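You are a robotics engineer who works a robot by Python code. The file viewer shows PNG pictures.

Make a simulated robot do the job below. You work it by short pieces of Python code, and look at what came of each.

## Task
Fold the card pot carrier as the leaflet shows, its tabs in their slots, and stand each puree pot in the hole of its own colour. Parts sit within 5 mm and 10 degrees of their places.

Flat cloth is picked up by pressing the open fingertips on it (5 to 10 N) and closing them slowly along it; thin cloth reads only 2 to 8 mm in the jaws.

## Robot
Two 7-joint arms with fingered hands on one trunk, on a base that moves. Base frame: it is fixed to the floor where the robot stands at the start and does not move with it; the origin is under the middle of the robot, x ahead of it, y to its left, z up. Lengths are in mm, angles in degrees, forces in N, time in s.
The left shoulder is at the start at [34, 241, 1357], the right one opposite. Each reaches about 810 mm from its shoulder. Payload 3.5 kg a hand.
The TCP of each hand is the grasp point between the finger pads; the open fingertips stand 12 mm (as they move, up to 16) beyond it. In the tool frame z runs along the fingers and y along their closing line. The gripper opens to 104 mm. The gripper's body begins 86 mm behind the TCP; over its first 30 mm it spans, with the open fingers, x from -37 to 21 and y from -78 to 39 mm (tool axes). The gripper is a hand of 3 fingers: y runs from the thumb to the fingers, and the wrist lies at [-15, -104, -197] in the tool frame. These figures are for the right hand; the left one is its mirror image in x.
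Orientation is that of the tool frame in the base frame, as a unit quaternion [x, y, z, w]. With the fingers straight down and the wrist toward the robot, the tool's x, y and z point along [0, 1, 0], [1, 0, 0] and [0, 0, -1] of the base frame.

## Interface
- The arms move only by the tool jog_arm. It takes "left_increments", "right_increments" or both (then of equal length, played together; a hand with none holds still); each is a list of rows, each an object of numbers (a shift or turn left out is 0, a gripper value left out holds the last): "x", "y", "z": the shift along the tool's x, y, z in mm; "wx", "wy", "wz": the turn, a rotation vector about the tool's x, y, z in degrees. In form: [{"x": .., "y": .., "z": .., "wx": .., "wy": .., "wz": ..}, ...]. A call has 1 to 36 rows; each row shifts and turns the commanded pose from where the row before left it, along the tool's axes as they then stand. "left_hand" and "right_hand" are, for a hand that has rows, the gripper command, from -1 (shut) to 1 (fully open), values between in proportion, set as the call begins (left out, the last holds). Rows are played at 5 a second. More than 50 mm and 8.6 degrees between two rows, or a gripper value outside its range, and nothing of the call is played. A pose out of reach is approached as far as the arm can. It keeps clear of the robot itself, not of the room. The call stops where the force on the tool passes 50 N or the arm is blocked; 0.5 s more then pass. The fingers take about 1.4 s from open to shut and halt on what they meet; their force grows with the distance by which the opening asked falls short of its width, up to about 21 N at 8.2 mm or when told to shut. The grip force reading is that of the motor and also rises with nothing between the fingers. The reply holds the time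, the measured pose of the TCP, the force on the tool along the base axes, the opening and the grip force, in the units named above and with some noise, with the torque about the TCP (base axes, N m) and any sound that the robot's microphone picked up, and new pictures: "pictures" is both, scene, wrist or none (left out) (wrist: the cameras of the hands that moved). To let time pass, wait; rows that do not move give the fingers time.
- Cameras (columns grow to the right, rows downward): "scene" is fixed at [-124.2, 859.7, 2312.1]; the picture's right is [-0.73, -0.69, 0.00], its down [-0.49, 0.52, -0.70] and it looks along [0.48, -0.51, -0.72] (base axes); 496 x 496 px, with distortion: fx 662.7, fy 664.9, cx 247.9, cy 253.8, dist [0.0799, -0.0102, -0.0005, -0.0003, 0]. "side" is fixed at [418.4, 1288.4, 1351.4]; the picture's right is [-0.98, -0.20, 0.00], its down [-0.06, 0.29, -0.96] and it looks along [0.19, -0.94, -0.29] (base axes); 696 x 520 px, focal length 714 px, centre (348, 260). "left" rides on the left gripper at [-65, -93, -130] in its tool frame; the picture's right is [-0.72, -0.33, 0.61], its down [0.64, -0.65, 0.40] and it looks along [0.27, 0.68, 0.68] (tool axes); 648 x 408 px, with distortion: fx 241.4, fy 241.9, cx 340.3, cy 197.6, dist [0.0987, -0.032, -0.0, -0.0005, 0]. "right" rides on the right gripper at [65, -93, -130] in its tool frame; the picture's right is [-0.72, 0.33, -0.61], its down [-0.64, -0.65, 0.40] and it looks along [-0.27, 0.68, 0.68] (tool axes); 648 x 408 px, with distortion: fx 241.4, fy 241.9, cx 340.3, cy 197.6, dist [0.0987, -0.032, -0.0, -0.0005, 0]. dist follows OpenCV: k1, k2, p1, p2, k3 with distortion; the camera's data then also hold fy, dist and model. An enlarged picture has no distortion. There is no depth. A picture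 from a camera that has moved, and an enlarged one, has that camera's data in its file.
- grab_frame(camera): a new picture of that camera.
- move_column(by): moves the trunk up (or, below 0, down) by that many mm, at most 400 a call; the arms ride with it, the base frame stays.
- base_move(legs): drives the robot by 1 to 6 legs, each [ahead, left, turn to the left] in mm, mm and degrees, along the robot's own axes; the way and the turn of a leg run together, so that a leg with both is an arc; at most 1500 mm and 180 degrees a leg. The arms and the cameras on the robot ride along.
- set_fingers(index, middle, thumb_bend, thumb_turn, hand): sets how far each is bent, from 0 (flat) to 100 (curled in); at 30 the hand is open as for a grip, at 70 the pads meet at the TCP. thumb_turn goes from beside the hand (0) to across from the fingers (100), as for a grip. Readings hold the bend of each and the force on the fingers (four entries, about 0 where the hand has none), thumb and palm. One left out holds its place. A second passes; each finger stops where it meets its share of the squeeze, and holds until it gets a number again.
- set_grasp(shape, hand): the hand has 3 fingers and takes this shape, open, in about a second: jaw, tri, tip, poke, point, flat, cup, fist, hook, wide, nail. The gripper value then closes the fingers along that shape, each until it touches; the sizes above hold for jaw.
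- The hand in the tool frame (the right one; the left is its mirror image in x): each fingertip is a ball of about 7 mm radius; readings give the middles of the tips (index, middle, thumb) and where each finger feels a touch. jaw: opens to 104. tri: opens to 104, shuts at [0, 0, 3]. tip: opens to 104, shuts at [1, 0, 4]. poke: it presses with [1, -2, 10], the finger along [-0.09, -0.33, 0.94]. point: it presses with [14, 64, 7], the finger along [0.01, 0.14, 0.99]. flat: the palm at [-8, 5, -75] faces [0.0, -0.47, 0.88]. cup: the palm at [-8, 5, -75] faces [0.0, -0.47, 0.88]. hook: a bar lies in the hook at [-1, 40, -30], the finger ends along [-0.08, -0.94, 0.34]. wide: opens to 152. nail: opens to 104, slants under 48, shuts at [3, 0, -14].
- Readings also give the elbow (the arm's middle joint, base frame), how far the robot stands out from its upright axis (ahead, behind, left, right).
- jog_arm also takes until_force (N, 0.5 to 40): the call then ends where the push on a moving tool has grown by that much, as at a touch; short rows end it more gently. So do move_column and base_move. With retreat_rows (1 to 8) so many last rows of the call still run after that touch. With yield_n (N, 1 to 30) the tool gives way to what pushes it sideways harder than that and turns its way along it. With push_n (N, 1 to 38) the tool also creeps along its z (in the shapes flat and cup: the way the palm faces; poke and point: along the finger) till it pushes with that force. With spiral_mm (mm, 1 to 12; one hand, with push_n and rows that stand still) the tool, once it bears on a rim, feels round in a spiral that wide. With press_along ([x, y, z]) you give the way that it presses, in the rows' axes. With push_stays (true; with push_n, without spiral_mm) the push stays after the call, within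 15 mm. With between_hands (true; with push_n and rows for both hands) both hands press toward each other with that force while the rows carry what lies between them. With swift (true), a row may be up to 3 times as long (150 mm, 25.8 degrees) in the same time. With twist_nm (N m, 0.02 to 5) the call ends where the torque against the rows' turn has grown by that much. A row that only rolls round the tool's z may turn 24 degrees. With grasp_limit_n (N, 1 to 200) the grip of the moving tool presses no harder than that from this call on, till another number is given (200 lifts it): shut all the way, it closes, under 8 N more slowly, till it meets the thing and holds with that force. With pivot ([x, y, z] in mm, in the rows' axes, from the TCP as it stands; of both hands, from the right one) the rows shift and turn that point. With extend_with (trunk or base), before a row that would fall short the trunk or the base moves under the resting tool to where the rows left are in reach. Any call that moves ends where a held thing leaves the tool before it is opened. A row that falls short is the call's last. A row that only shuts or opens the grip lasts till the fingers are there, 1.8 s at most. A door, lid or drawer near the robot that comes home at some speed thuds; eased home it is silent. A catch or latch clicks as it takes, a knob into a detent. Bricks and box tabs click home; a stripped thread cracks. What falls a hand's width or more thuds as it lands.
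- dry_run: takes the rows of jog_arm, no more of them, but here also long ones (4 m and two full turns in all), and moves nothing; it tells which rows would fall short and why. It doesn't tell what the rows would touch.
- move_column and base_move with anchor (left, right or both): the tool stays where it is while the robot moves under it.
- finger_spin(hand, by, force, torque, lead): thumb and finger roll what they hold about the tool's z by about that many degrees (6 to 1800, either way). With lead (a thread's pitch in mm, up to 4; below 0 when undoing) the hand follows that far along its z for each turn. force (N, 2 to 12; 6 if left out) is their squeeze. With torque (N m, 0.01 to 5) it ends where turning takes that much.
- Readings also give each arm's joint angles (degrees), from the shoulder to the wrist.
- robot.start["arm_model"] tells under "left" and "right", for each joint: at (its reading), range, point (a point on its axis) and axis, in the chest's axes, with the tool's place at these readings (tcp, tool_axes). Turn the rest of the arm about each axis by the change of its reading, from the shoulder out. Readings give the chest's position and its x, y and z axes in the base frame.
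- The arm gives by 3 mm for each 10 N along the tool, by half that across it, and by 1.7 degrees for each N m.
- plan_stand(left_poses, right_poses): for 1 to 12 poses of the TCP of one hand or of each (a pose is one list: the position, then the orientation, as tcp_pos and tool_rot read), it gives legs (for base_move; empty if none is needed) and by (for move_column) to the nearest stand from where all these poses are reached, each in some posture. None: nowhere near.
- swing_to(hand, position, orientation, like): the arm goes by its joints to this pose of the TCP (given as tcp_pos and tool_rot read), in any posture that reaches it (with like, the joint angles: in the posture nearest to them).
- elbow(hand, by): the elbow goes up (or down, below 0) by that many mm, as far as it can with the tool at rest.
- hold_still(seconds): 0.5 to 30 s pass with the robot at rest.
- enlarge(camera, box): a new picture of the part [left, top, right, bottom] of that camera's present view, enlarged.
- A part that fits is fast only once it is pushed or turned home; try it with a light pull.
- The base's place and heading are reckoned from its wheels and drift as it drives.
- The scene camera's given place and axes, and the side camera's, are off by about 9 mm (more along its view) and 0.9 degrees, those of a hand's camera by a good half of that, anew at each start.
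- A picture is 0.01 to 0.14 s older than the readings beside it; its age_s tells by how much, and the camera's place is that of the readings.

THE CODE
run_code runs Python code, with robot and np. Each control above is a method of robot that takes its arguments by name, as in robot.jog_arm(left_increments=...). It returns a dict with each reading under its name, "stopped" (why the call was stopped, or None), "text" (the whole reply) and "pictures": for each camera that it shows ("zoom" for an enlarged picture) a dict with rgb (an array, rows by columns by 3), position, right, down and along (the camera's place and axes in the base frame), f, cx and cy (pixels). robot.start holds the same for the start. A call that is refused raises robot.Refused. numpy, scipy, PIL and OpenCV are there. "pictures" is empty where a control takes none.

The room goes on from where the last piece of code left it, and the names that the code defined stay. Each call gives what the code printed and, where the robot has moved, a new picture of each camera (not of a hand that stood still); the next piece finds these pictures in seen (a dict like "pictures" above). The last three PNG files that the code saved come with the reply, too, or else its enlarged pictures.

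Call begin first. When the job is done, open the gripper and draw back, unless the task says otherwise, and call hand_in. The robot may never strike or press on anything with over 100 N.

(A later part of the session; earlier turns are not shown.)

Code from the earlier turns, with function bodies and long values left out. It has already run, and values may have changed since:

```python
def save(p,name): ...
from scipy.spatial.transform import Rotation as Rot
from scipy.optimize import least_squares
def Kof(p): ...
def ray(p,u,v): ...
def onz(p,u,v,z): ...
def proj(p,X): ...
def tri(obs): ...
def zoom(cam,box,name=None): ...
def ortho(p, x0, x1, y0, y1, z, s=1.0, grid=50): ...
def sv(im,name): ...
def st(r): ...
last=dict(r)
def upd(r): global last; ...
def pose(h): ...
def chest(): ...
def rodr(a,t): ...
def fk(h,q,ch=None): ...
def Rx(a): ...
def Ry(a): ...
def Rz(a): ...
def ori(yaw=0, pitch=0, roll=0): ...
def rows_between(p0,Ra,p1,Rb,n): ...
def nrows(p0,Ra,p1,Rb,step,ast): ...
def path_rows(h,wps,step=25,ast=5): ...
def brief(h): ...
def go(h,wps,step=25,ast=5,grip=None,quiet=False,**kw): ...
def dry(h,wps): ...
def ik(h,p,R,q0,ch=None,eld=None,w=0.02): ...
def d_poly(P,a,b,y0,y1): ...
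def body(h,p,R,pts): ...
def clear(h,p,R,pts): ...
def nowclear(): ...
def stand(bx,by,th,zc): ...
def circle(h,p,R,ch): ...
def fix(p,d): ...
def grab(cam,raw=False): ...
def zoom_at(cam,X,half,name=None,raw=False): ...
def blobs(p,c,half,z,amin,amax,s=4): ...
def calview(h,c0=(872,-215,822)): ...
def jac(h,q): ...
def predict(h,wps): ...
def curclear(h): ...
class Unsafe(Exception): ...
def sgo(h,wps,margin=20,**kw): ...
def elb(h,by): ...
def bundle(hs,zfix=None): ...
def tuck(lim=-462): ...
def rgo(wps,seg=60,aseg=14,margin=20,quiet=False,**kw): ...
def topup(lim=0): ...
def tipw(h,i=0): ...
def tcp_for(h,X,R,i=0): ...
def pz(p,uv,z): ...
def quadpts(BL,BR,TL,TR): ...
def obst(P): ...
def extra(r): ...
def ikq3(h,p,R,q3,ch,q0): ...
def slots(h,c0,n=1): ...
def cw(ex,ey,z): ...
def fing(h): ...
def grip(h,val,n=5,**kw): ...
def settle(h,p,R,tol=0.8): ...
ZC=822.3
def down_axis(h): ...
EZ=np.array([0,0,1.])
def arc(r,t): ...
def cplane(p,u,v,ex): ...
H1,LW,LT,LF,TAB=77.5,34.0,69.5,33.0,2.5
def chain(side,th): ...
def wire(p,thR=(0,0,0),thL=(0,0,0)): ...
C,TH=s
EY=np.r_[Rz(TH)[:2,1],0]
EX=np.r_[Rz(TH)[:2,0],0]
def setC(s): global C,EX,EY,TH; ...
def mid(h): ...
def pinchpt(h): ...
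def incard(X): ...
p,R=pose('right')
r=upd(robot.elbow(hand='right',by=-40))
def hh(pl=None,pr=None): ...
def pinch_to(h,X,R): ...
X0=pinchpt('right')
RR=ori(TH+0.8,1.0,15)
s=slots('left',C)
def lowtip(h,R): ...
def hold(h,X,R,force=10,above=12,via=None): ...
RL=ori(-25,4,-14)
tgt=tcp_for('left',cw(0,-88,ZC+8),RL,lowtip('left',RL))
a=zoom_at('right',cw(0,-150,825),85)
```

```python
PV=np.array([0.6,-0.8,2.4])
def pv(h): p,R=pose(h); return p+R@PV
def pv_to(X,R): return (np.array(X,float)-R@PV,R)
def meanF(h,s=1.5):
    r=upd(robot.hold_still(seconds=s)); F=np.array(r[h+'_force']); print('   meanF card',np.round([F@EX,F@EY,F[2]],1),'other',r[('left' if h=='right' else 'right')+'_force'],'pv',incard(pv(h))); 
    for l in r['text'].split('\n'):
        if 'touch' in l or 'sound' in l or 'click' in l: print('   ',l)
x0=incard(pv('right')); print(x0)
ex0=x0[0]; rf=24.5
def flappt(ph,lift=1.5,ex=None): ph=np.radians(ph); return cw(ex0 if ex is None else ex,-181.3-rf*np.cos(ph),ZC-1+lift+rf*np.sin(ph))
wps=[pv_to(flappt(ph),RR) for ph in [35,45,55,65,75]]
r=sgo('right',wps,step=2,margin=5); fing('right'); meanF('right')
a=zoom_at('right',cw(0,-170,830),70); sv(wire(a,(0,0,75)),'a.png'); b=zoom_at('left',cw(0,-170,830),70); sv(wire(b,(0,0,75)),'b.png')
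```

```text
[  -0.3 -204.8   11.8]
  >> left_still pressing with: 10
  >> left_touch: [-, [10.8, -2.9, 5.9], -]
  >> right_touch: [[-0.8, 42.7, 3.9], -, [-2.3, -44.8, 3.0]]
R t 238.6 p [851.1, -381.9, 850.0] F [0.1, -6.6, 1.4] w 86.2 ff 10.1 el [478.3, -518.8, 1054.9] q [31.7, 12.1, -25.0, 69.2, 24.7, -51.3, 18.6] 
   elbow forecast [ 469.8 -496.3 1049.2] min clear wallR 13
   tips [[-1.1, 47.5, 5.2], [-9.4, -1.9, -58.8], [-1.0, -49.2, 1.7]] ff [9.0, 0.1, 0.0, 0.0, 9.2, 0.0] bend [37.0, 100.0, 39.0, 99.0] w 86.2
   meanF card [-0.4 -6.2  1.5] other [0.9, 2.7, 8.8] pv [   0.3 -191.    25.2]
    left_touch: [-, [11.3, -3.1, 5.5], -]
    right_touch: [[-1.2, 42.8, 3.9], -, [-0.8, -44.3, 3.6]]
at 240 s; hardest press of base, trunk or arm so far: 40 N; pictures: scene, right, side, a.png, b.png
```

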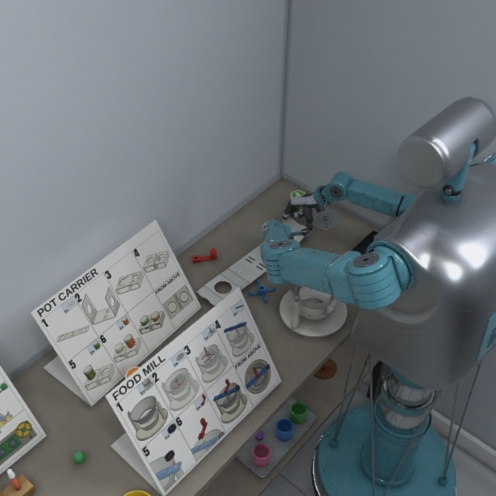

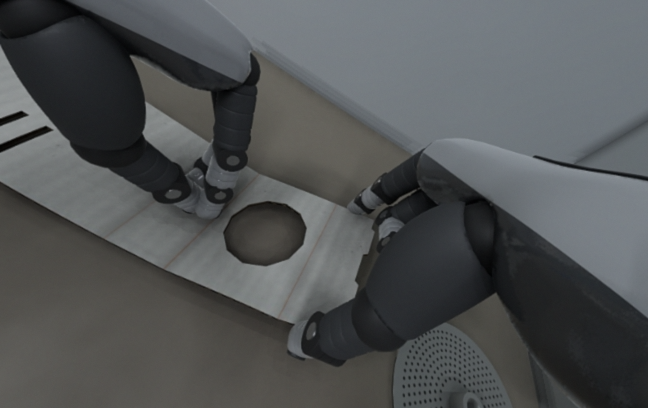

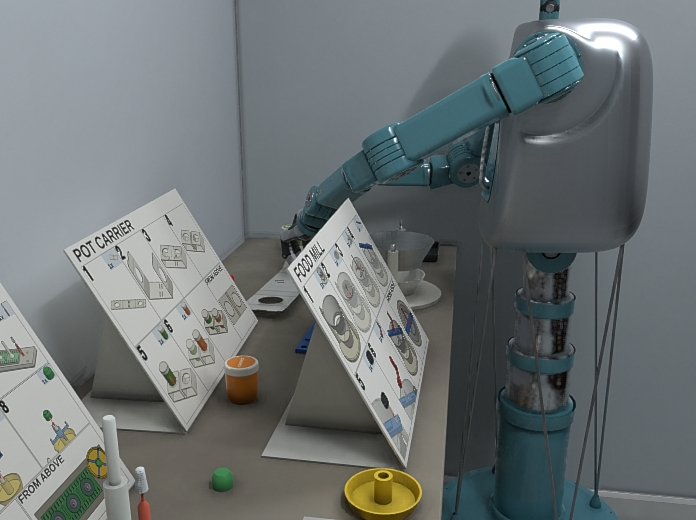

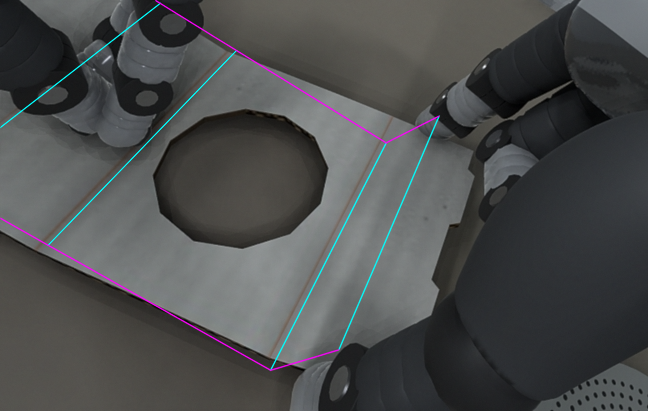

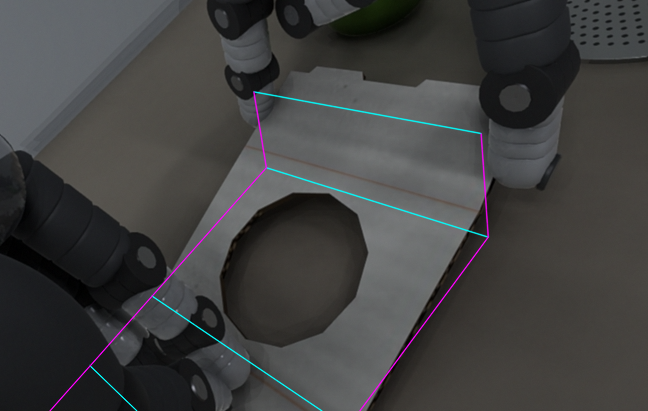

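```python
print(slots('left',C))
print('h2',cplane(a,42,242,-46.25),cplane(a,230,50,46.25))
print('h3',cplane(a,272,352,-46.25),cplane(a,391,117,46.25), incard(tri([(a,391,117),(b,247,146)])[0]), incard(tri([(a,272,352),(b,481,211)])[0]))
print('end',cplane(a,474,150,43.3), incard(tri([(a,474,150),(b,289,72)])[0]))
print(incard(tipw('right',0)),incard(tipw('right',2)),incard(tipw('left',1)))
```

```text
slots fail [(np.float64(896.3711115265879), np.float64(-206.71834438240225), 144.5), (np.float64(870.1135896332217), np.float64(-176.31061689837213), 129.5625), (np.float64(869.5643680749379), np.float64(-191.894731467338), 127.875)]
None
h2 [-109.8   -0.4] [-109.2   -1.9]
h3 [-177.4   14.8] [-176.5   14.6] [  43.7 -176.3   17. ] [ -47.2 -177.6   15.7]
end [-208.1   26.5] [  44.8 -208.7   24.9]
[  48.6 -191.4   22.7] [ -50.2 -192.8   23.7] [ -1.  -87.5   8. ]
at 240 s; hardest press of base, trunk or arm so far: 40 N; pictures: 306_zoom.png
```

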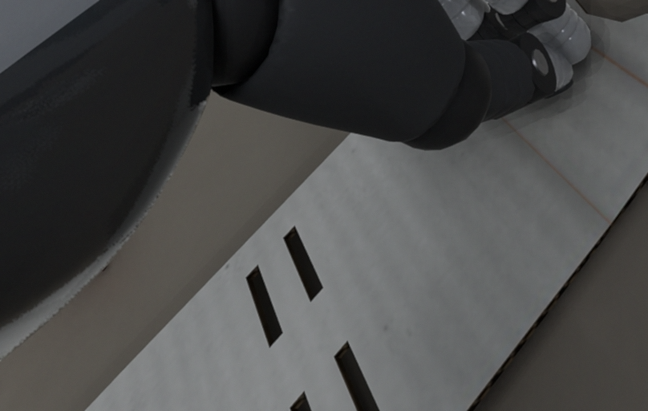

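```python
p,R=pose('right')
go('right',[(p-EY*3.5-EZ*2,R)],step=1.5); meanF('right',1); tuck()
p,R=pose('left')
RL=ori(-15,0,-5)
sgo('left',[(p+[0,3,20],R),(cw(0,35,ZC+45),RL)],step=12,ast=3)
s=slots('left',C+[0,4]); print(s); setC(s)
hold('left',cw(0,42,ZC),RL,12)
s=slots('left',C); print(s); setC(s); meanF('right',1)
a=zoom_at('right',cw(0,-150,830),85); sv(wire(a,(8,3,3)),'a.png')
```

```text
>> left_still pressing with: 10
  >> left_touch: [-, [11.1, -3.5, 6.4], -]
  >> right_touch: [[-1.4, 42.9, 3.6], -, [-1.4, -45.0, 3.2]]
R t 241.0 p [852.0, -381.8, 847.5] F [-0.3, -3.5, 1.2] w 87.8 ff 10.3 el [474.7, -517.9, 1054.0] q [31.8, 12.2, -25.0, 68.5, 25.1, -50.7, 18.1] 
   meanF card [ 0.7 -3.6 -0.9] other [0.1, 2.5, 8.3] pv [   0.9 -192.    23.5]
    left_touch: [-, [11.0, -3.7, 5.8], -]
    right_touch: [[-1.4, 43.2, 4.8], -, [-0.4, -45.6, 2.4]]
  >> right_touch: [[0.7, 42.3, 4.6], -, [-0.3, -45.3, 2.9]]
L t 245.6 p [843.7, -153.8, 861.8] F [-0.6, -0.5, -0.3] w 0.0 ff 15.6 el [591.9, 100.5, 1177.6] q [67.6, 22.6, -97.7, 72.1, 38.2, -39.8, 64.5] 
   elbow forecast [ 593.7   99.9 1183. ] min clear millleaf 24
(array([ 844.7, -182.5]), np.float64(1.3324932514393))
  >> right_touch: [[2.6, 44.6, 4.1], -, [-0.8, -45.4, 2.8]]
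L t 246.4 p [838.9, -149.2, 845.3] F [-0.2, 0.4, -0.3] w 0.0 ff 15.1 el [588.7, 98.5, 1168.9] q [66.7, 22.2, -99.4, 70.5, 36.6, -37.6, 66.4] 
   elbow forecast [ 586.7   98.3 1168.1] min clear mill 16
  >> right_touch: [[0.0, 42.7, 6.2], -, [0.5, -45.4, 2.6]]
  >> stopped in row 14 (left hand): the force on the tool changed by as much as was asked; the commanded pose now lies on the row's line, as far along as the tool got
  >> left_mean force: [-2.09, 1.22, 10.25]
  >> left_still pressing with: 12
  >> right_mean force: [0.43, 0.07, -0.02]
  >> right_touch: [[-0.3, 43.5, 4.9], -, [0.3, -45.0, 3.0]]
L t 251.0 p [840.8, -151.7, 832.1] F [-1.9, 0.9, 11.0] w 0.0 ff 15.0 el [591.2, 91.7, 1165.2] q [65.0, 20.7, -99.0, 67.0, 35.8, -35.2, 65.7] 
   tips [[-9.8, 0.9, 3.5], [10.8, 0.4, 1.9], [-0.1, -1.8, 1.9]] ff [0.0, 0.0, 0.0, 0.0, 0.0, 0.0] bend [71.0, 72.0, 71.0, 100.0] w 0.0
   tip [ 0.2 40.9  6.9] {'millleaf': 14, 'potleaf': 156, 'mill': 11, 'wallR': 383, 'wallB': 193}
(array([ 843.6, -182.9]), np.float64(1.1279773808144327))
   meanF card [ 1.  -0.3 -0.4] other [-2.3, 2.1, 11.8] pv [   1.6 -198.2   22.7]
    right_touch: [[-0.2, 43.1, 5.5], -, [0.0, -45.4, 3.1]]
at 252 s; hardest press of base, trunk or arm so far: 40 N; pictures: scene, left, side, a.png
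```

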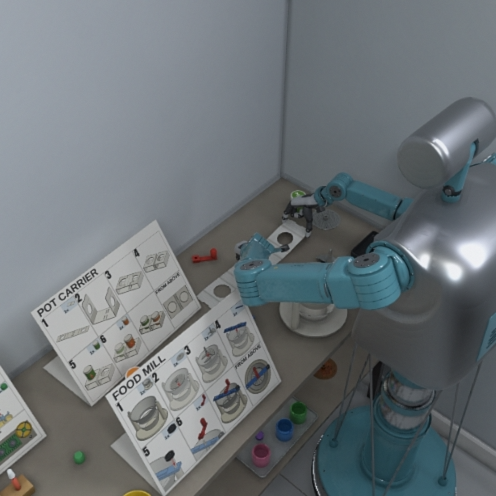

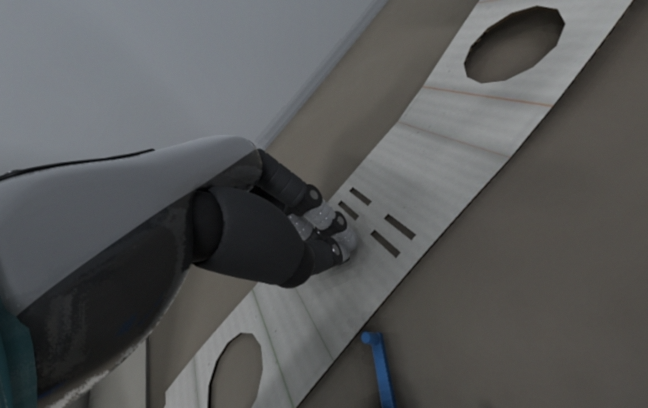

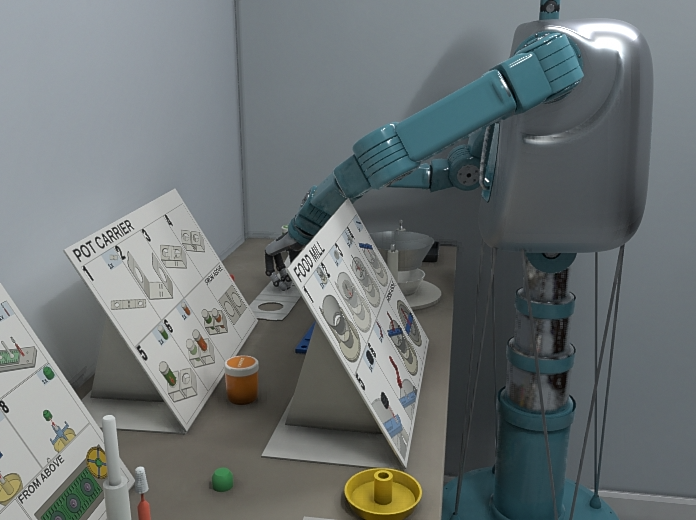

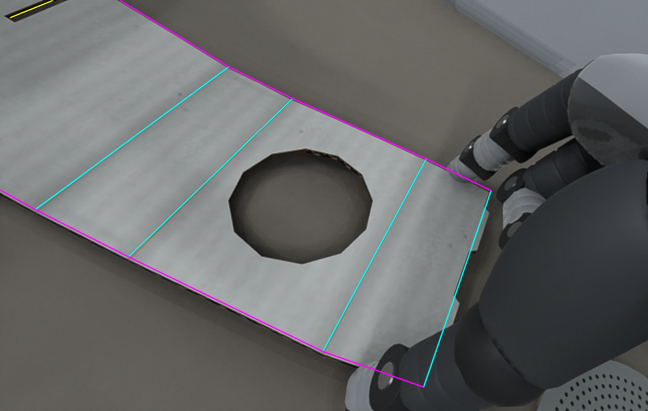

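```python
PV=np.array([0.0,-1.0,4.0])
ex0=incard(pv('right'))[0]
def polar(r,t,side=-1): t=np.radians(t); return cw(ex0,side*(H1+r*np.cos(t)),ZC-1+r*np.sin(t))
def frad(h,t,side=-1):
    F=np.array(last[h+'_force']); t=np.radians(t); u=side*np.cos(t)*EY+np.sin(t)*EZ; v=-side*np.sin(t)*EY+np.cos(t)*EZ
    return round(F@u,1),round(F@v,1)
x=incard(pv('right')); r0=np.hypot(-x[1]-H1,x[2]+1); t0=np.degrees(np.arctan2(x[2]+1,-x[1]-H1)); print(r0,t0)
RR=ori(TH,1.0,15)
print(hh(pr=pv_to(polar(120,100),RR)))
tuck()
def swing(r0,t0,r1,t1,R0_,R1_=None,n=None,step=4):
    n=n or max(2,int(abs(t1-t0)/5))
    R1_=R0_ if R1_ is None else R1_; rv=Rot.from_matrix(R0_.T@R1_).as_rotvec()
    wps=[pv_to(polar(r0+(r1-r0)*i/n,t0+(t1-t0)*i/n),R0_@Rot.from_rotvec(rv*i/n).as_matrix()) for i in range(1,n+1)]
    r=sgo('right',wps,step=step,margin=5,quiet=True); brief('right'); meanF('right',1.5); print('   radial,tangential',frad('right',t1)); return r
swing(r0,t0,r0-1,30,RR); tuck()
swing(r0-1,30,r0-2.5,50,RR); tuck()
a=zoom_at('right',cw(0,-120,865),85); sv(wire(a,(35,20,5)),'a.png')
```

```text
122.78696999274803 10.321541042743776
(64, (np.int64(0), np.int64(5)))
  >> left_still pressing with: 12
  >> right_touch: [[-0.7, 43.1, 4.4], -, [-0.9, -44.4, 3.2]]
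R t 256.3 p [849.2, -365.6, 886.3] F [0.5, -2.4, 0.7] w 88.9 ff 10.5 el [477.5, -517.1, 1061.1] q [32.4, 12.3, -26.0, 76.3, 22.6, -57.7, 23.8] 
   meanF card [-0.1 -2.7  1.4] other [-2.4, 1.3, 11.8] pv [   1.2 -181.8   60.1]
    right_touch: [[0.1, 42.9, 4.2], -, [-1.8, -45.7, 2.9]]
   radial,tangential (np.float64(3.0), np.float64(-0.1))
  >> left_still pressing with: 12
  >> right_touch: [[-0.6, 42.7, 4.3], -, [-0.2, -45.6, 2.8]]
R t 261.2 p [849.7, -338.0, 917.1] F [-0.3, -2.4, 0.2] w 86.6 ff 10.1 el [489.3, -521.4, 1067.7] q [35.7, 13.3, -32.2, 80.7, 21.6, -62.1, 31.8] 
   meanF card [ 0.7 -1.4  1.5] other [-1.2, 2.1, 10.7] pv [   2.1 -153.8   91. ]
    right_touch: [[-0.3, 43.0, 5.5], -, [-0.3, -46.2, 4.2]]
   radial,tangential (np.float64(2.1), np.float64(-0.1))
at 264 s; hardest press of base, trunk or arm so far: 40 N; pictures: scene, right, side, a.png
```

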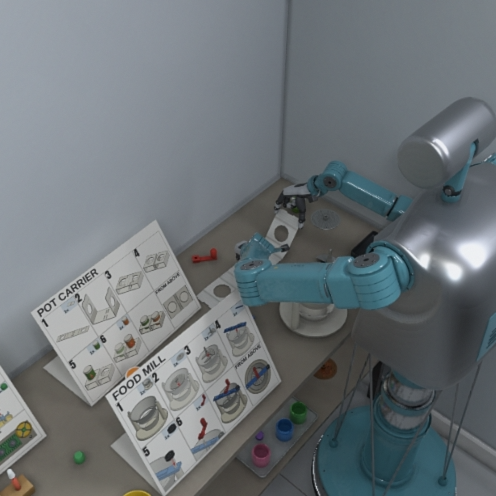

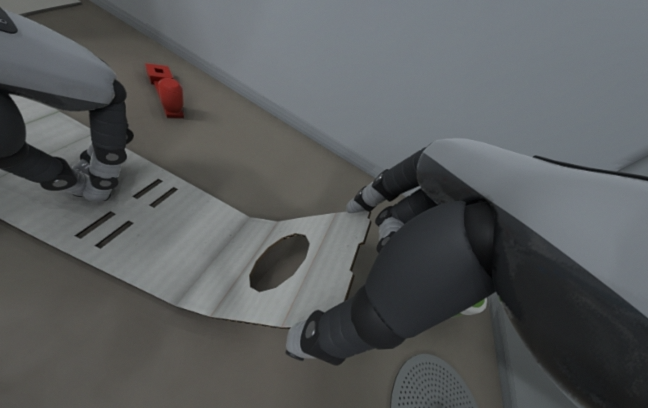

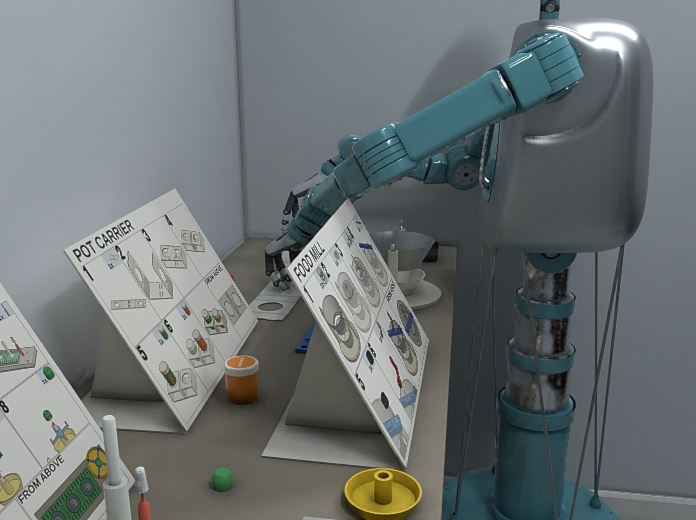

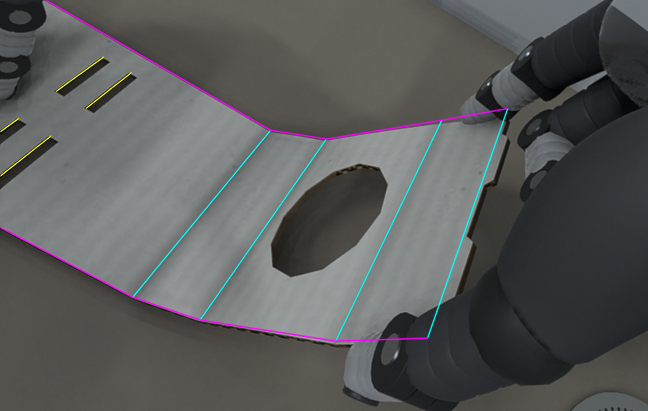

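```python
for t in [90,105,115,125]: print(t,hh(pr=pv_to(polar(120,t),RR)))
r1=120.0
swing(r0-2.5,50,r1,70,RR); tuck()
swing(r1,70,r1,92,RR); tuck()
swing(r1,92,r1,115,RR); tuck()
fing('right')
a=zoom_at('right',cw(0,-60,885),90); sv(wire(a,(100,20,0)),'a.png')
b=zoom_at('left',cw(0,-70,850),90); sv(wire(b,(100,20,0)),'b.png')
```

```text
90 (83, (np.int64(0), np.int64(5)))
105 (53, (np.int64(0), np.int64(5)))
115 (32, (np.int64(0), np.int64(5)))
125 (11, (np.int64(0), np.int64(5)))
  >> left_still pressing with: 12
  >> stopped in row 12 (right hand): the held thing left the tool; the commanded pose is now the measured one
R t 266.6 p [848.9, -302.2, 936.2] F [-0.4, -0.4, -0.3] w 63.0 ff 0.0 el [507.9, -512.2, 1081.6] q [39.6, 12.5, -38.8, 82.2, 20.5, -64.9, 39.7] STOP:stopped in row 12 (right hand): the held thing left the tool; the commanded pose is now the measured one
   meanF card [ 0.7  0.4 -0.8] other [-2.6, 1.6, 13.0] pv [   1.3 -119.4  110.8]
   radial,tangential (np.float64(-0.9), np.float64(0.1))
  >> left_still pressing with: 12
R t 272.3 p [846.0, -258.2, 945.3] F [0.3, -0.5, -0.1] w 0.0 ff 9.8 el [512.6, -478.8, 1077.1] q [40.4, 5.7, -39.1, 80.3, 14.9, -67.4, 41.6] 
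   meanF card [-0.2  0.5  0.8] other [-0.9, 1.8, 13.3] pv [ -0.1 -74.4 119.4]
   radial,tangential (np.float64(0.8), np.float64(0.5))
  >> left_still pressing with: 12
R t 278.4 p [847.3, -209.9, 934.4] F [0.6, 0.3, -0.2] w 0.0 ff 9.9 el [520.7, -443.2, 1082.9] q [41.9, -1.1, -41.6, 72.2, 10.2, -64.3, 45.0] 
   meanF card [ 0.4  0.1 -0.1] other [-0.5, -0.9, 12.6] pv [  3.3 -28.1 106.6]
   radial,tangential (np.float64(-0.1), np.float64(0.1))
   tips [[1.7, 2.9, 3.9], [-8.5, -1.7, -59.4], [-1.4, -7.2, 2.5]] ff [0.0, 0.0, 0.0, 0.0, 0.0, 0.0] bend [70.0, 100.0, 70.0, 100.0] w 0.0
at 280 s; hardest press of base, trunk or arm so far: 40 N; pictures: scene, right, side, a.png, b.png
```

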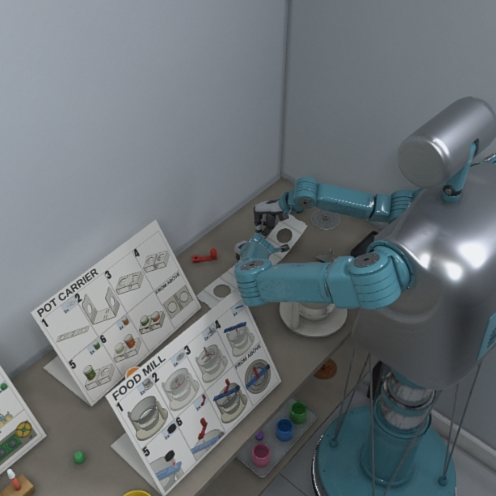

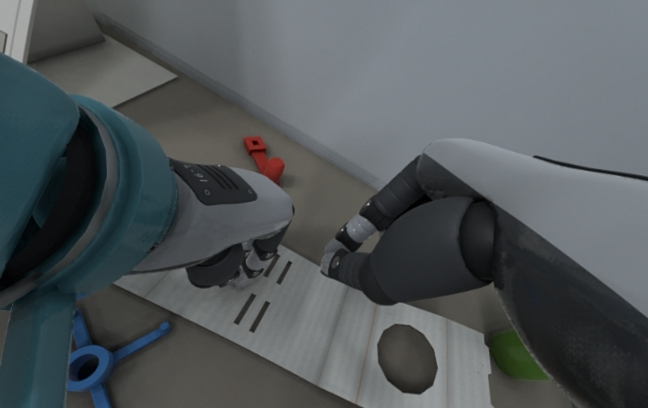

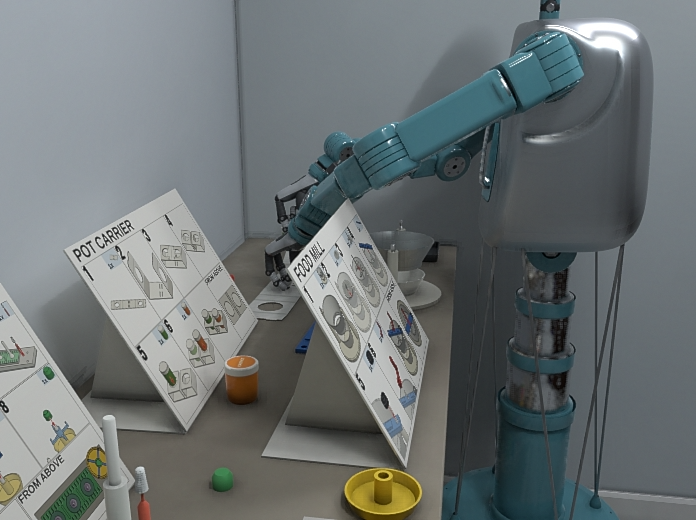

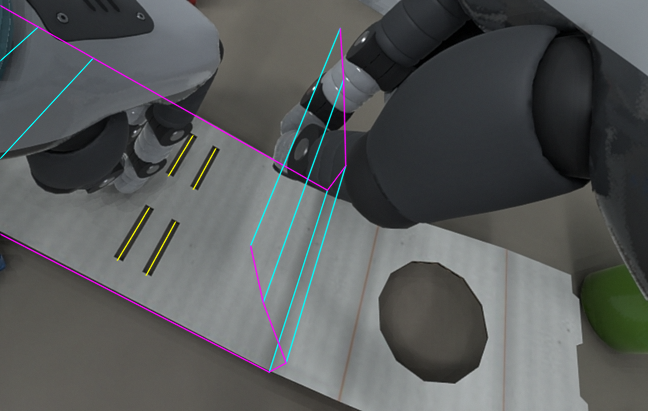

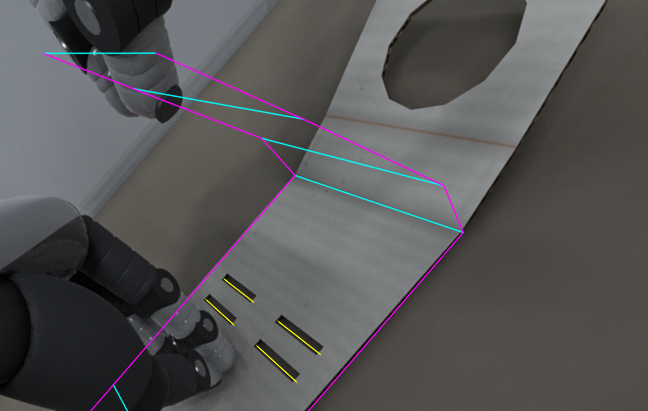

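```python
def fitchain(obs,side=-1,th0=(20,0,0)):
    # obs: (pic,u,v,index 1=h2 2=h3 3=end, sign of ex)
    W=[46.25,46.25,46.25,43.3]
    def f(th):
        ch=chain(side,th); e=[]
        for p,u,v,i,sg in obs:
            X=cw(sg*W[i],ch[i,0],ZC+ch[i,1]); o,r_=ray(p,u,v); D=X-o; e+=list(D-r_*(D@r_))
        return np.r_[e,0.003*(np.array(th)-th0)]
    s=least_squares(f,th0); print('angles',s.x,'rms',np.sqrt(np.mean(s.fun[:-3]**2)).round(2)); return s.x
th=fitchain([(a,341,399,1,-1),(a,378,226,1,1),(a,506,250,2,1),(a,570,275,3,1),(b,324,116,1,1),(b,515,147,1,-1)])
sv(wire(a,th),'a.png')
```

```text
angles [14.6 12.4 -1.3] rms 2.06
at 280 s; hardest press of base, trunk or arm so far: 40 N; pictures: a.png
```

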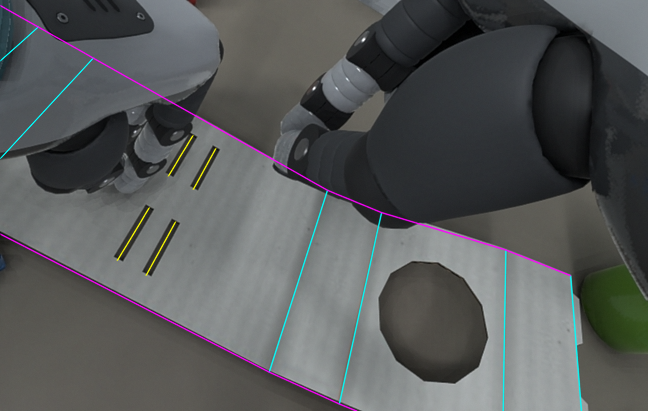

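```python
class Stop(Exception): pass
def cl(h):
    t=np.array(last[h+'_fingertips']); return (t[0]+t[2])/2
def ball_to(h,X,R): return (np.array(X,float)-R@cl(h),R)
def ball(h): p,R=pose(h); return p+R@cl(h)
grip('right',-1,n=2,grasp_limit_n=15)
RR=ori(TH,0,12)
rgo([ball_to('right',cw(-8,-150,ZC+125),RR),ball_to('right',cw(-8,-228,ZC+90),RR)]); tuck()
a=zoom_at('right',cw(0,-160,850),85); sv(wire(a,th),'a.png')
rgo([ball_to('right',cw(-8,-226,ZC+50),RR),ball_to('right',cw(-8,-220,ZC+12),RR)],step=12,margin=5); tuck()
print(incard(ball('right')),last['stands out'])
a=zoom_at('right',cw(0,-180,850),70); sv(wire(a,th),'b.png')
```

```text
>> left_mean force: [-0.07, -0.05, 12.53]
  >> left_still pressing with: 12
  >> right_mean force: [-0.11, 0.16, 0.45]
R t 280.7 p [848.4, -211.9, 932.9] F [0.4, 0.1, 0.1] w 0.0 ff 15.6 el [519.1, -441.7, 1082.8] q [41.9, -1.1, -41.6, 72.2, 10.3, -64.3, 44.9] 
   tips [[1.7, 2.9, 3.9], [-8.9, -3.1, -56.6], [-1.4, -5.1, 2.8]] ff [0.1, 0.0, 0.0, 0.0, 0.1, 0.0] bend [70.0, 100.0, 70.0, 100.0] w 0.0
  >> left_still pressing with: 12
  >> left_still pressing with: 12
  >> left_still pressing with: 12
  >> left_still pressing with: 12
Traceback (most recent call last):
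  File "code60", line 9, in <module>
    rgo([ball_to('right',cw(-8,-150,ZC+125),RR),ball_to('right',cw(-8,-228,ZC+90),RR)]); tuck()
    ~~~^^^^^^^^^^^^^^^^^^^^^^^^^^^^^^^^^^^^^^^^^^^^^^^^^^^^^^^^^^^^^^^^^^^^^^^^^^^^^^^^
  File "code20", line 15, in rgo
    r=sgo(h,[(p0+(p1-p0)*i/n,Ra@Rot.from_rotvec(rv*i/n).as_matrix())],margin=margin,quiet=True,**kw)
  File "code18", line 26, in sgo
    if min(w.values())<margin or err>6: raise Unsafe(f'{h} forecast {w} err {err:.1f} elbow {el} q {q}')
                                        ^^^^^^^^^^^^^^^^^^^^^^^^^^^^^^^^^^^^^^^^^^^^^^^^^^^^^^^^^^^^^^^^
Unsafe: right forecast {'millleaf': 416, 'potleaf': 422, 'mill': 145, 'wallR': 10, 'wallB': 196} err 0.0 elbow [ 467.5 -520.2 1053.3] q [ 29.9  11.9 -15.5  83.7  20.8 -67.8  15.2]
at 288 s; hardest press of base, trunk or arm so far: 40 N; pictures: scene, right, side
```

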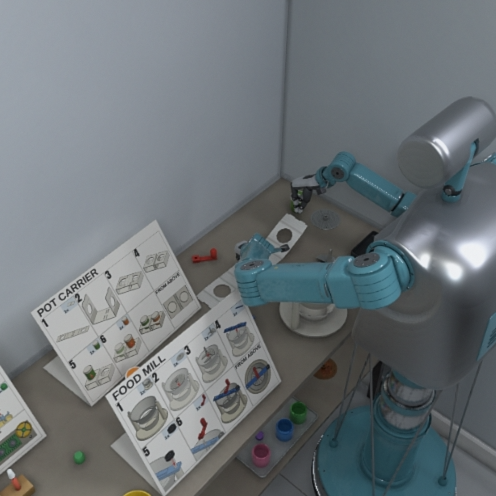

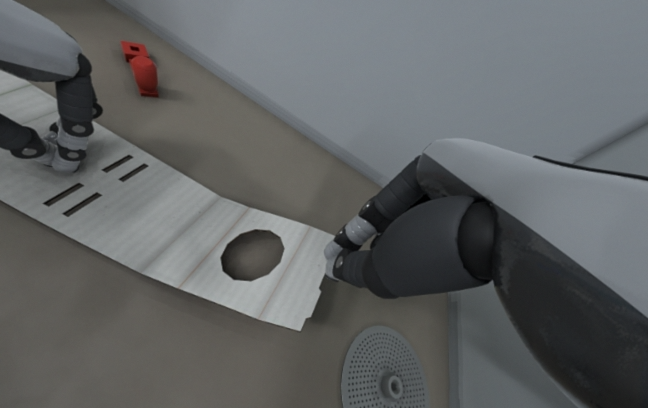

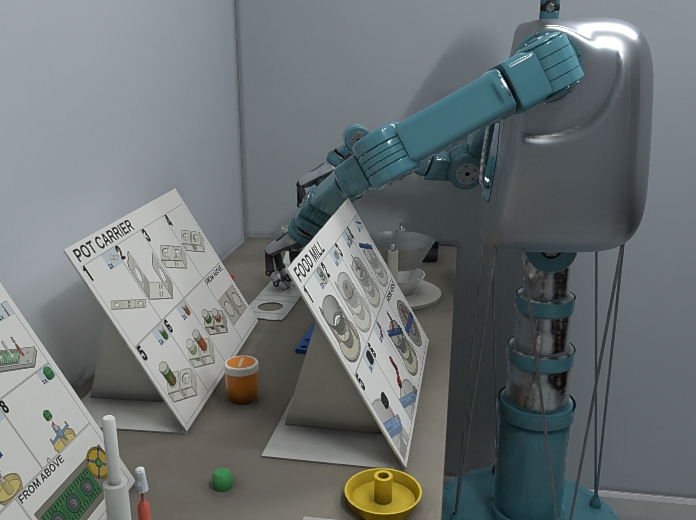

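```python
p,R=pose('left')
sgo('left',[(p+[0,0,25],R),(p+[0,-30,70],R)],margin=8,step=12)
r=upd(robot.set_grasp(shape='tip',hand='left')); grip('left',-1,n=4,grasp_limit_n=15)
RL=ori(-32,4,-20)
print(hh(pl=(cw(-25,-95,ZC+90),RL)))
sgo('left',[(cw(-25,-95,ZC+90),RL)],margin=12,step=15,ast=4)
r=upd(robot.base_move(legs=[[0,18,0]])); extra(r); print(r['stopped'],r['robot x, y, heading'],r['chest position']); nowclear()
print(slots('right',C),slots('left',C))
```

```text
L t 292.4 p [841.1, -181.7, 897.1] F [0.1, -0.1, -0.4] w 0.0 ff 14.5 el [601.0, 91.8, 1189.3] q [70.2, 21.0, -95.9, 76.2, 39.0, -45.9, 65.4] 
   elbow forecast [ 599.1   94.4 1193.7] min clear millleaf 42
  >> left_mean force: [-0.1, -0.1, 0.04]
  >> right_mean force: [0.06, -0.02, -0.04]
L t 297.8 p [841.2, -181.3, 896.8] F [0.1, 0.7, 1.1] w 0.0 ff 15.3 el [601.0, 91.8, 1189.3] q [70.2, 21.0, -95.9, 76.2, 39.0, -45.8, 65.4] 
   tips [[-4.6, 1.9, 4.0], [9.2, -4.6, -52.5], [1.3, -6.7, 2.6]] ff [0.1, 0.0, 0.0, 0.1, 0.0, 0.0] bend [71.0, 96.0, 71.0, 100.0] w 0.0
(56, (np.int64(5), np.int64(5)))
L t 299.8 p [819.9, -279.8, 911.2] F [0.8, -0.2, 0.0] w 0.0 ff 14.6 el [606.5, 57.7, 1189.3] q [71.2, 14.1, -98.3, 66.8, 65.5, -25.2, 41.2] 
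   elbow forecast [ 606.4   60.5 1186. ] min clear millleaf 50
None [281.8, -197.9, -2.0] [302.0, -202.2, 1308.3]
  clear left {'millleaf': 48, 'potleaf': 222, 'mill': 69, 'wallR': 333, 'wallB': 199}
  clear right {'millleaf': 386, 'potleaf': 396, 'mill': 132, 'wallR': 48, 'wallB': 195}
slots fail []
None (array([ 845.3, -182.7]), np.float64(0.8528872692043221))
at 301 s; hardest press of base, trunk or arm so far: 40 N; pictures: scene, right, left, side, 361_zoom.png, 363_zoom.png
```

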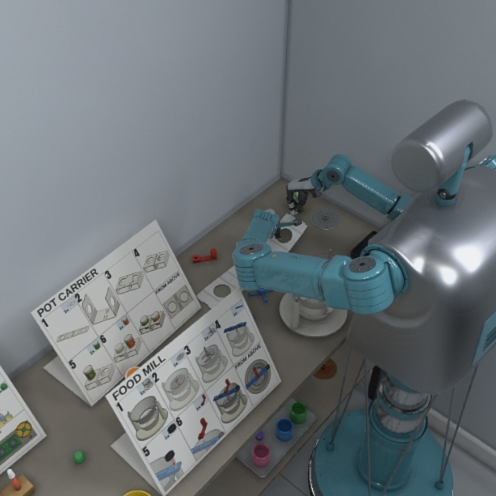

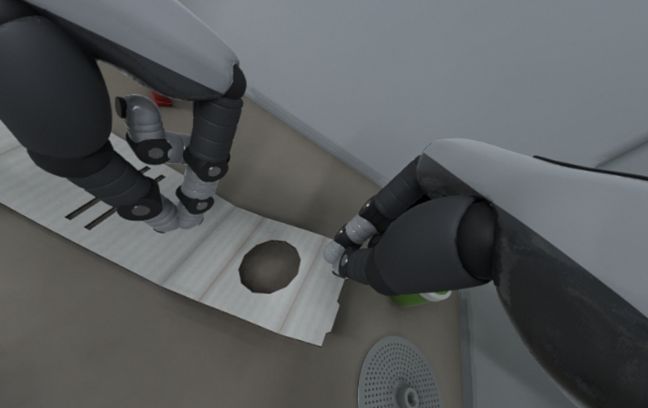

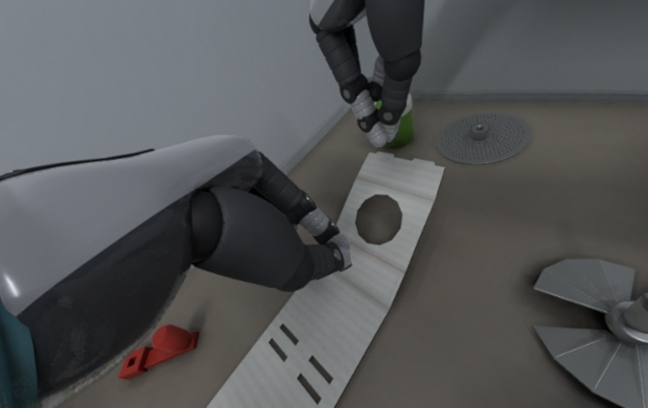

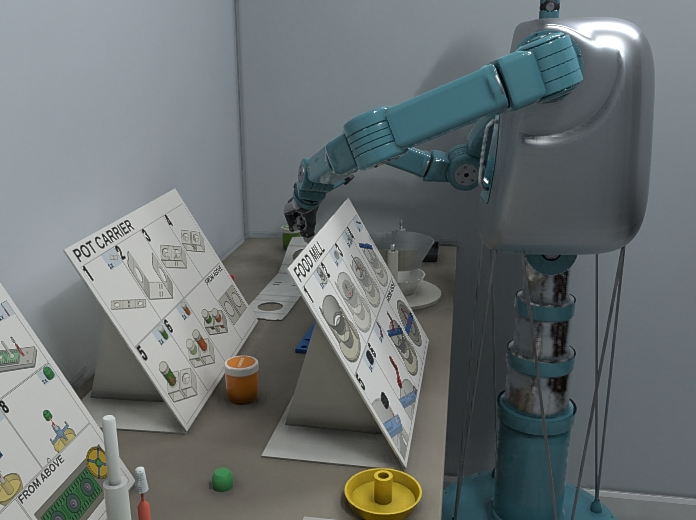

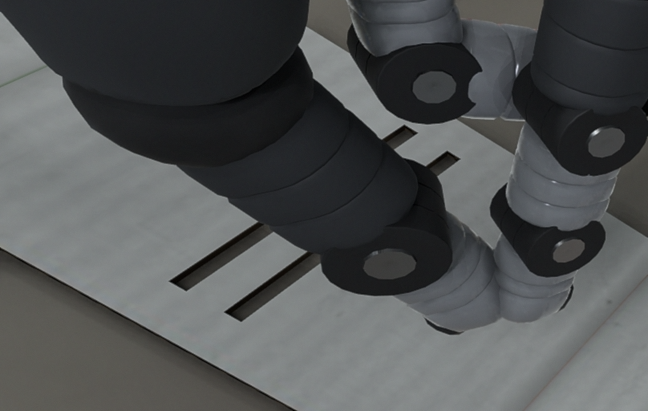

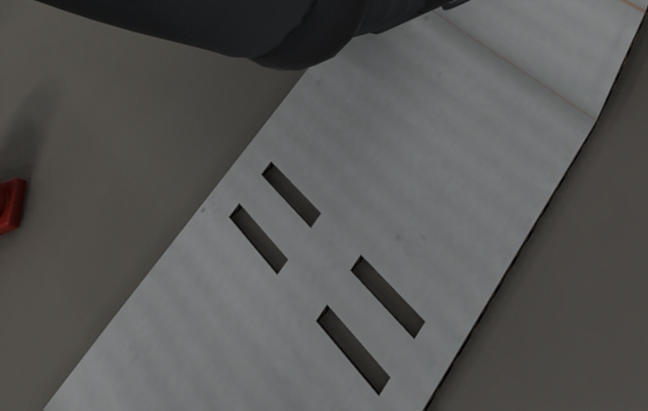

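```python
setC(((844.8,-182.8),1.0))
RR=ori(TH,0,14)
rgo([ball_to('right',cw(-8,-228,ZC+90),RR)],margin=12); tuck()
rgo([ball_to('right',cw(-8,-226,ZC+50),RR),ball_to('right',cw(-6,-218,ZC+12),RR)],step=12,margin=10); tuck()
print(incard(ball('right')),last['stands out'])
b=zoom_at('left',cw(0,-170,850),70); sv(wire(b,th),'b.png')
a=zoom_at('right',cw(0,-170,850),70); sv(wire(a,th),'a.png')
```

```text
R t 305.8 p [838.7, -409.6, 914.5] F [1.0, 0.7, -0.1] w 0.0 ff 14.9 el [461.7, -508.3, 1050.4] q [28.5, 12.8, -12.0, 84.1, 23.9, -67.6, 12.3] 
    {'millleaf': 444, 'potleaf': 446, 'mill': 156, 'wallR': 22, 'wallB': 199}
R t 310.3 p [844.3, -398.5, 836.7] F [0.1, 0.0, 0.4] w 0.0 ff 14.9 el [465.4, -485.4, 1047.4] q [27.9, 8.3, -11.6, 68.6, 22.4, -53.5, 6.3] 
    {'millleaf': 443, 'potleaf': 418, 'mill': 125, 'wallR': 46, 'wallB': 193}
[  -5.6 -217.9   11.3] [614.0, 240.0, 357.0, 336.0]
at 311 s; hardest press of base, trunk or arm so far: 40 N; pictures: scene, right, side, b.png, a.png
```

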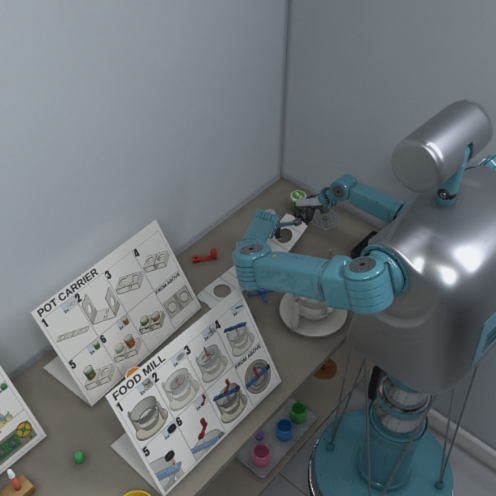

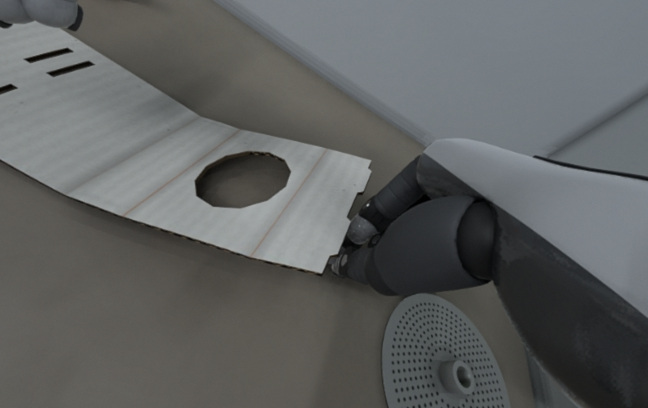

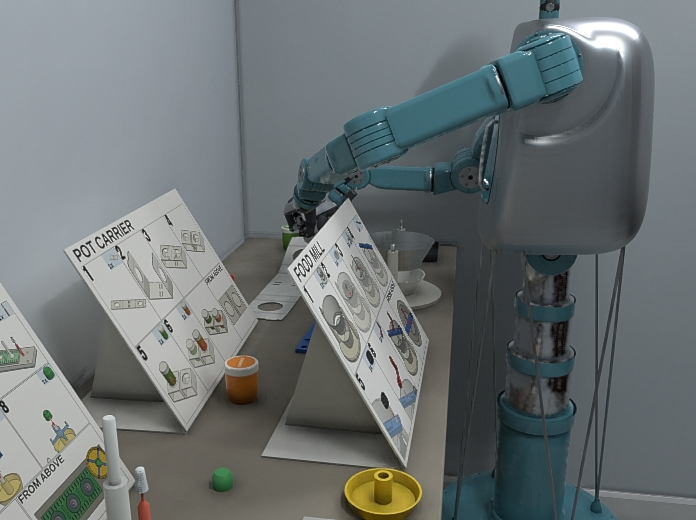

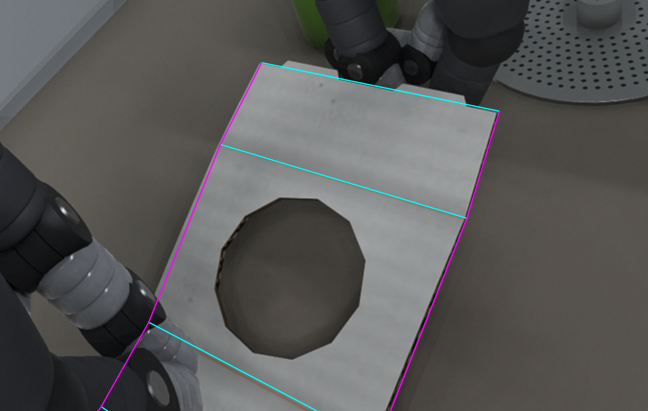

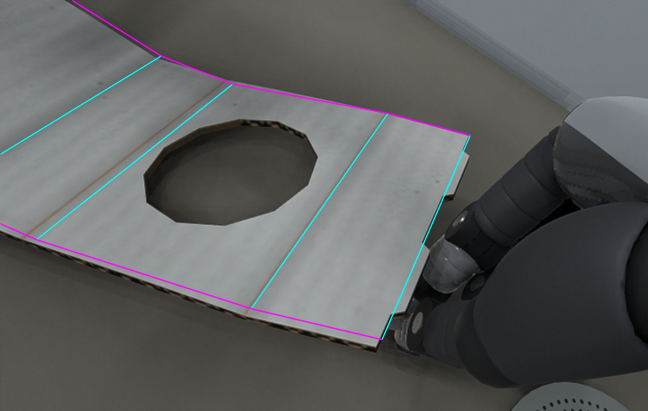

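```python
th=fitchain([(a,24,236,1,-1),(a,227,83,1,1),(a,247,315,2,-1),(a,386,116,2,1),(a,377,345,3,-1),(a,470,136,3,1),(b,220,145,2,1),(b,465,217,2,-1),(b,261,63,3,1),(b,497,110,3,-1)])
print(chain(-1,th))
go('right',[ball_to('right',cw(-4,-208,ZC+11),RR)],step=3)
X=cw(-31,-123,ZC+7.5)
PL,_=ball_to('left',X,RL)
print(predict('left',[(PL+[0,0,40],RL),(PL,RL)]),hh(pl=(PL,RL)),hh(pl=(PL,RL),pr=ball_to('right',cw(0,-157,ZC+19),ori(TH,0,25))))
sgo('left',[(PL+EY*3+[0,0,32],RL)],margin=12,step=12)
r=sgo('left',[(PL+[0,0,-4],RL)],margin=10,step=1.2,until_force=5); fing('left'); print(incard(ball('left')))
b=zoom_at('left',cw(0,-170,840),70); sv(wire(b,(0,0,45)),'b.png')
a=zoom_at('right',cw(0,-165,835),70); sv(wire(a,(0,0,45)),'a.png')
```

```text
angles [16.5  8.8  1.3] rms 0.74
[[ -77.5    0. ]
 [-110.1    9.6]
 [-173.    39.3]
 [-202.5   54. ]]
R t 314.0 p [845.2, -388.4, 836.5] F [0.1, -0.2, 0.1] w 0.0 ff 15.1 el [468.9, -499.5, 1051.6] q [29.5, 11.6, -19.5, 68.1, 24.4, -51.3, 13.1] 
({'millleaf': 44, 'potleaf': 225, 'mill': 30, 'wallR': 288, 'wallB': 200}, np.float64(0.005181174025377993), array([ 579.2,  -14.7, 1143.9]), array([ 61. ,  -3.2, -96.6,  36.9,  84.5, -17.7,  13.7])) (46, (np.int64(5), np.int64(5))) (29, (np.int64(5), np.int64(5)))
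L t 315.6 p [817.9, -303.7, 865.8] F [-0.2, 0.6, 0.9] w 0.0 ff 15.1 el [595.4, 17.5, 1160.4] q [65.5, 2.7, -98.4, 50.3, 70.0, -20.8, 33.3] 
   elbow forecast [ 595.    13.7 1163.1] min clear mill 43
  >> stopped in row 25 (left hand): the force on the tool changed by as much as was asked; the commanded pose now lies on the row's line, as far along as the tool got
L t 321.1 p [820.4, -304.2, 839.1] F [-1.2, 1.1, 2.3] w 0.0 ff 15.0 el [582.9, -6.4, 1146.7] q [61.6, -1.6, -95.7, 39.9, 80.4, -18.9, 17.7] STOP:stopped in row 25 (left hand): the force on the tool changed by as much as was asked; the commanded pose now lies on the row's line, as far along as the tool got
   elbow forecast [ 575.8  -19.2 1140.6] min clear mill 34
   tips [[-2.4, 1.4, 3.2], [9.1, -2.0, -59.4], [1.5, -7.3, 3.3]] ff [0.0, 0.0, 0.0, 0.0, 0.1, 0.0] bend [71.0, 100.0, 70.0, 100.0] w 0.0
[ -29.7 -120.8   13.7]
at 321 s; hardest press of base, trunk or arm so far: 40 N; pictures: scene, right, left, side, b.png, a.png
```

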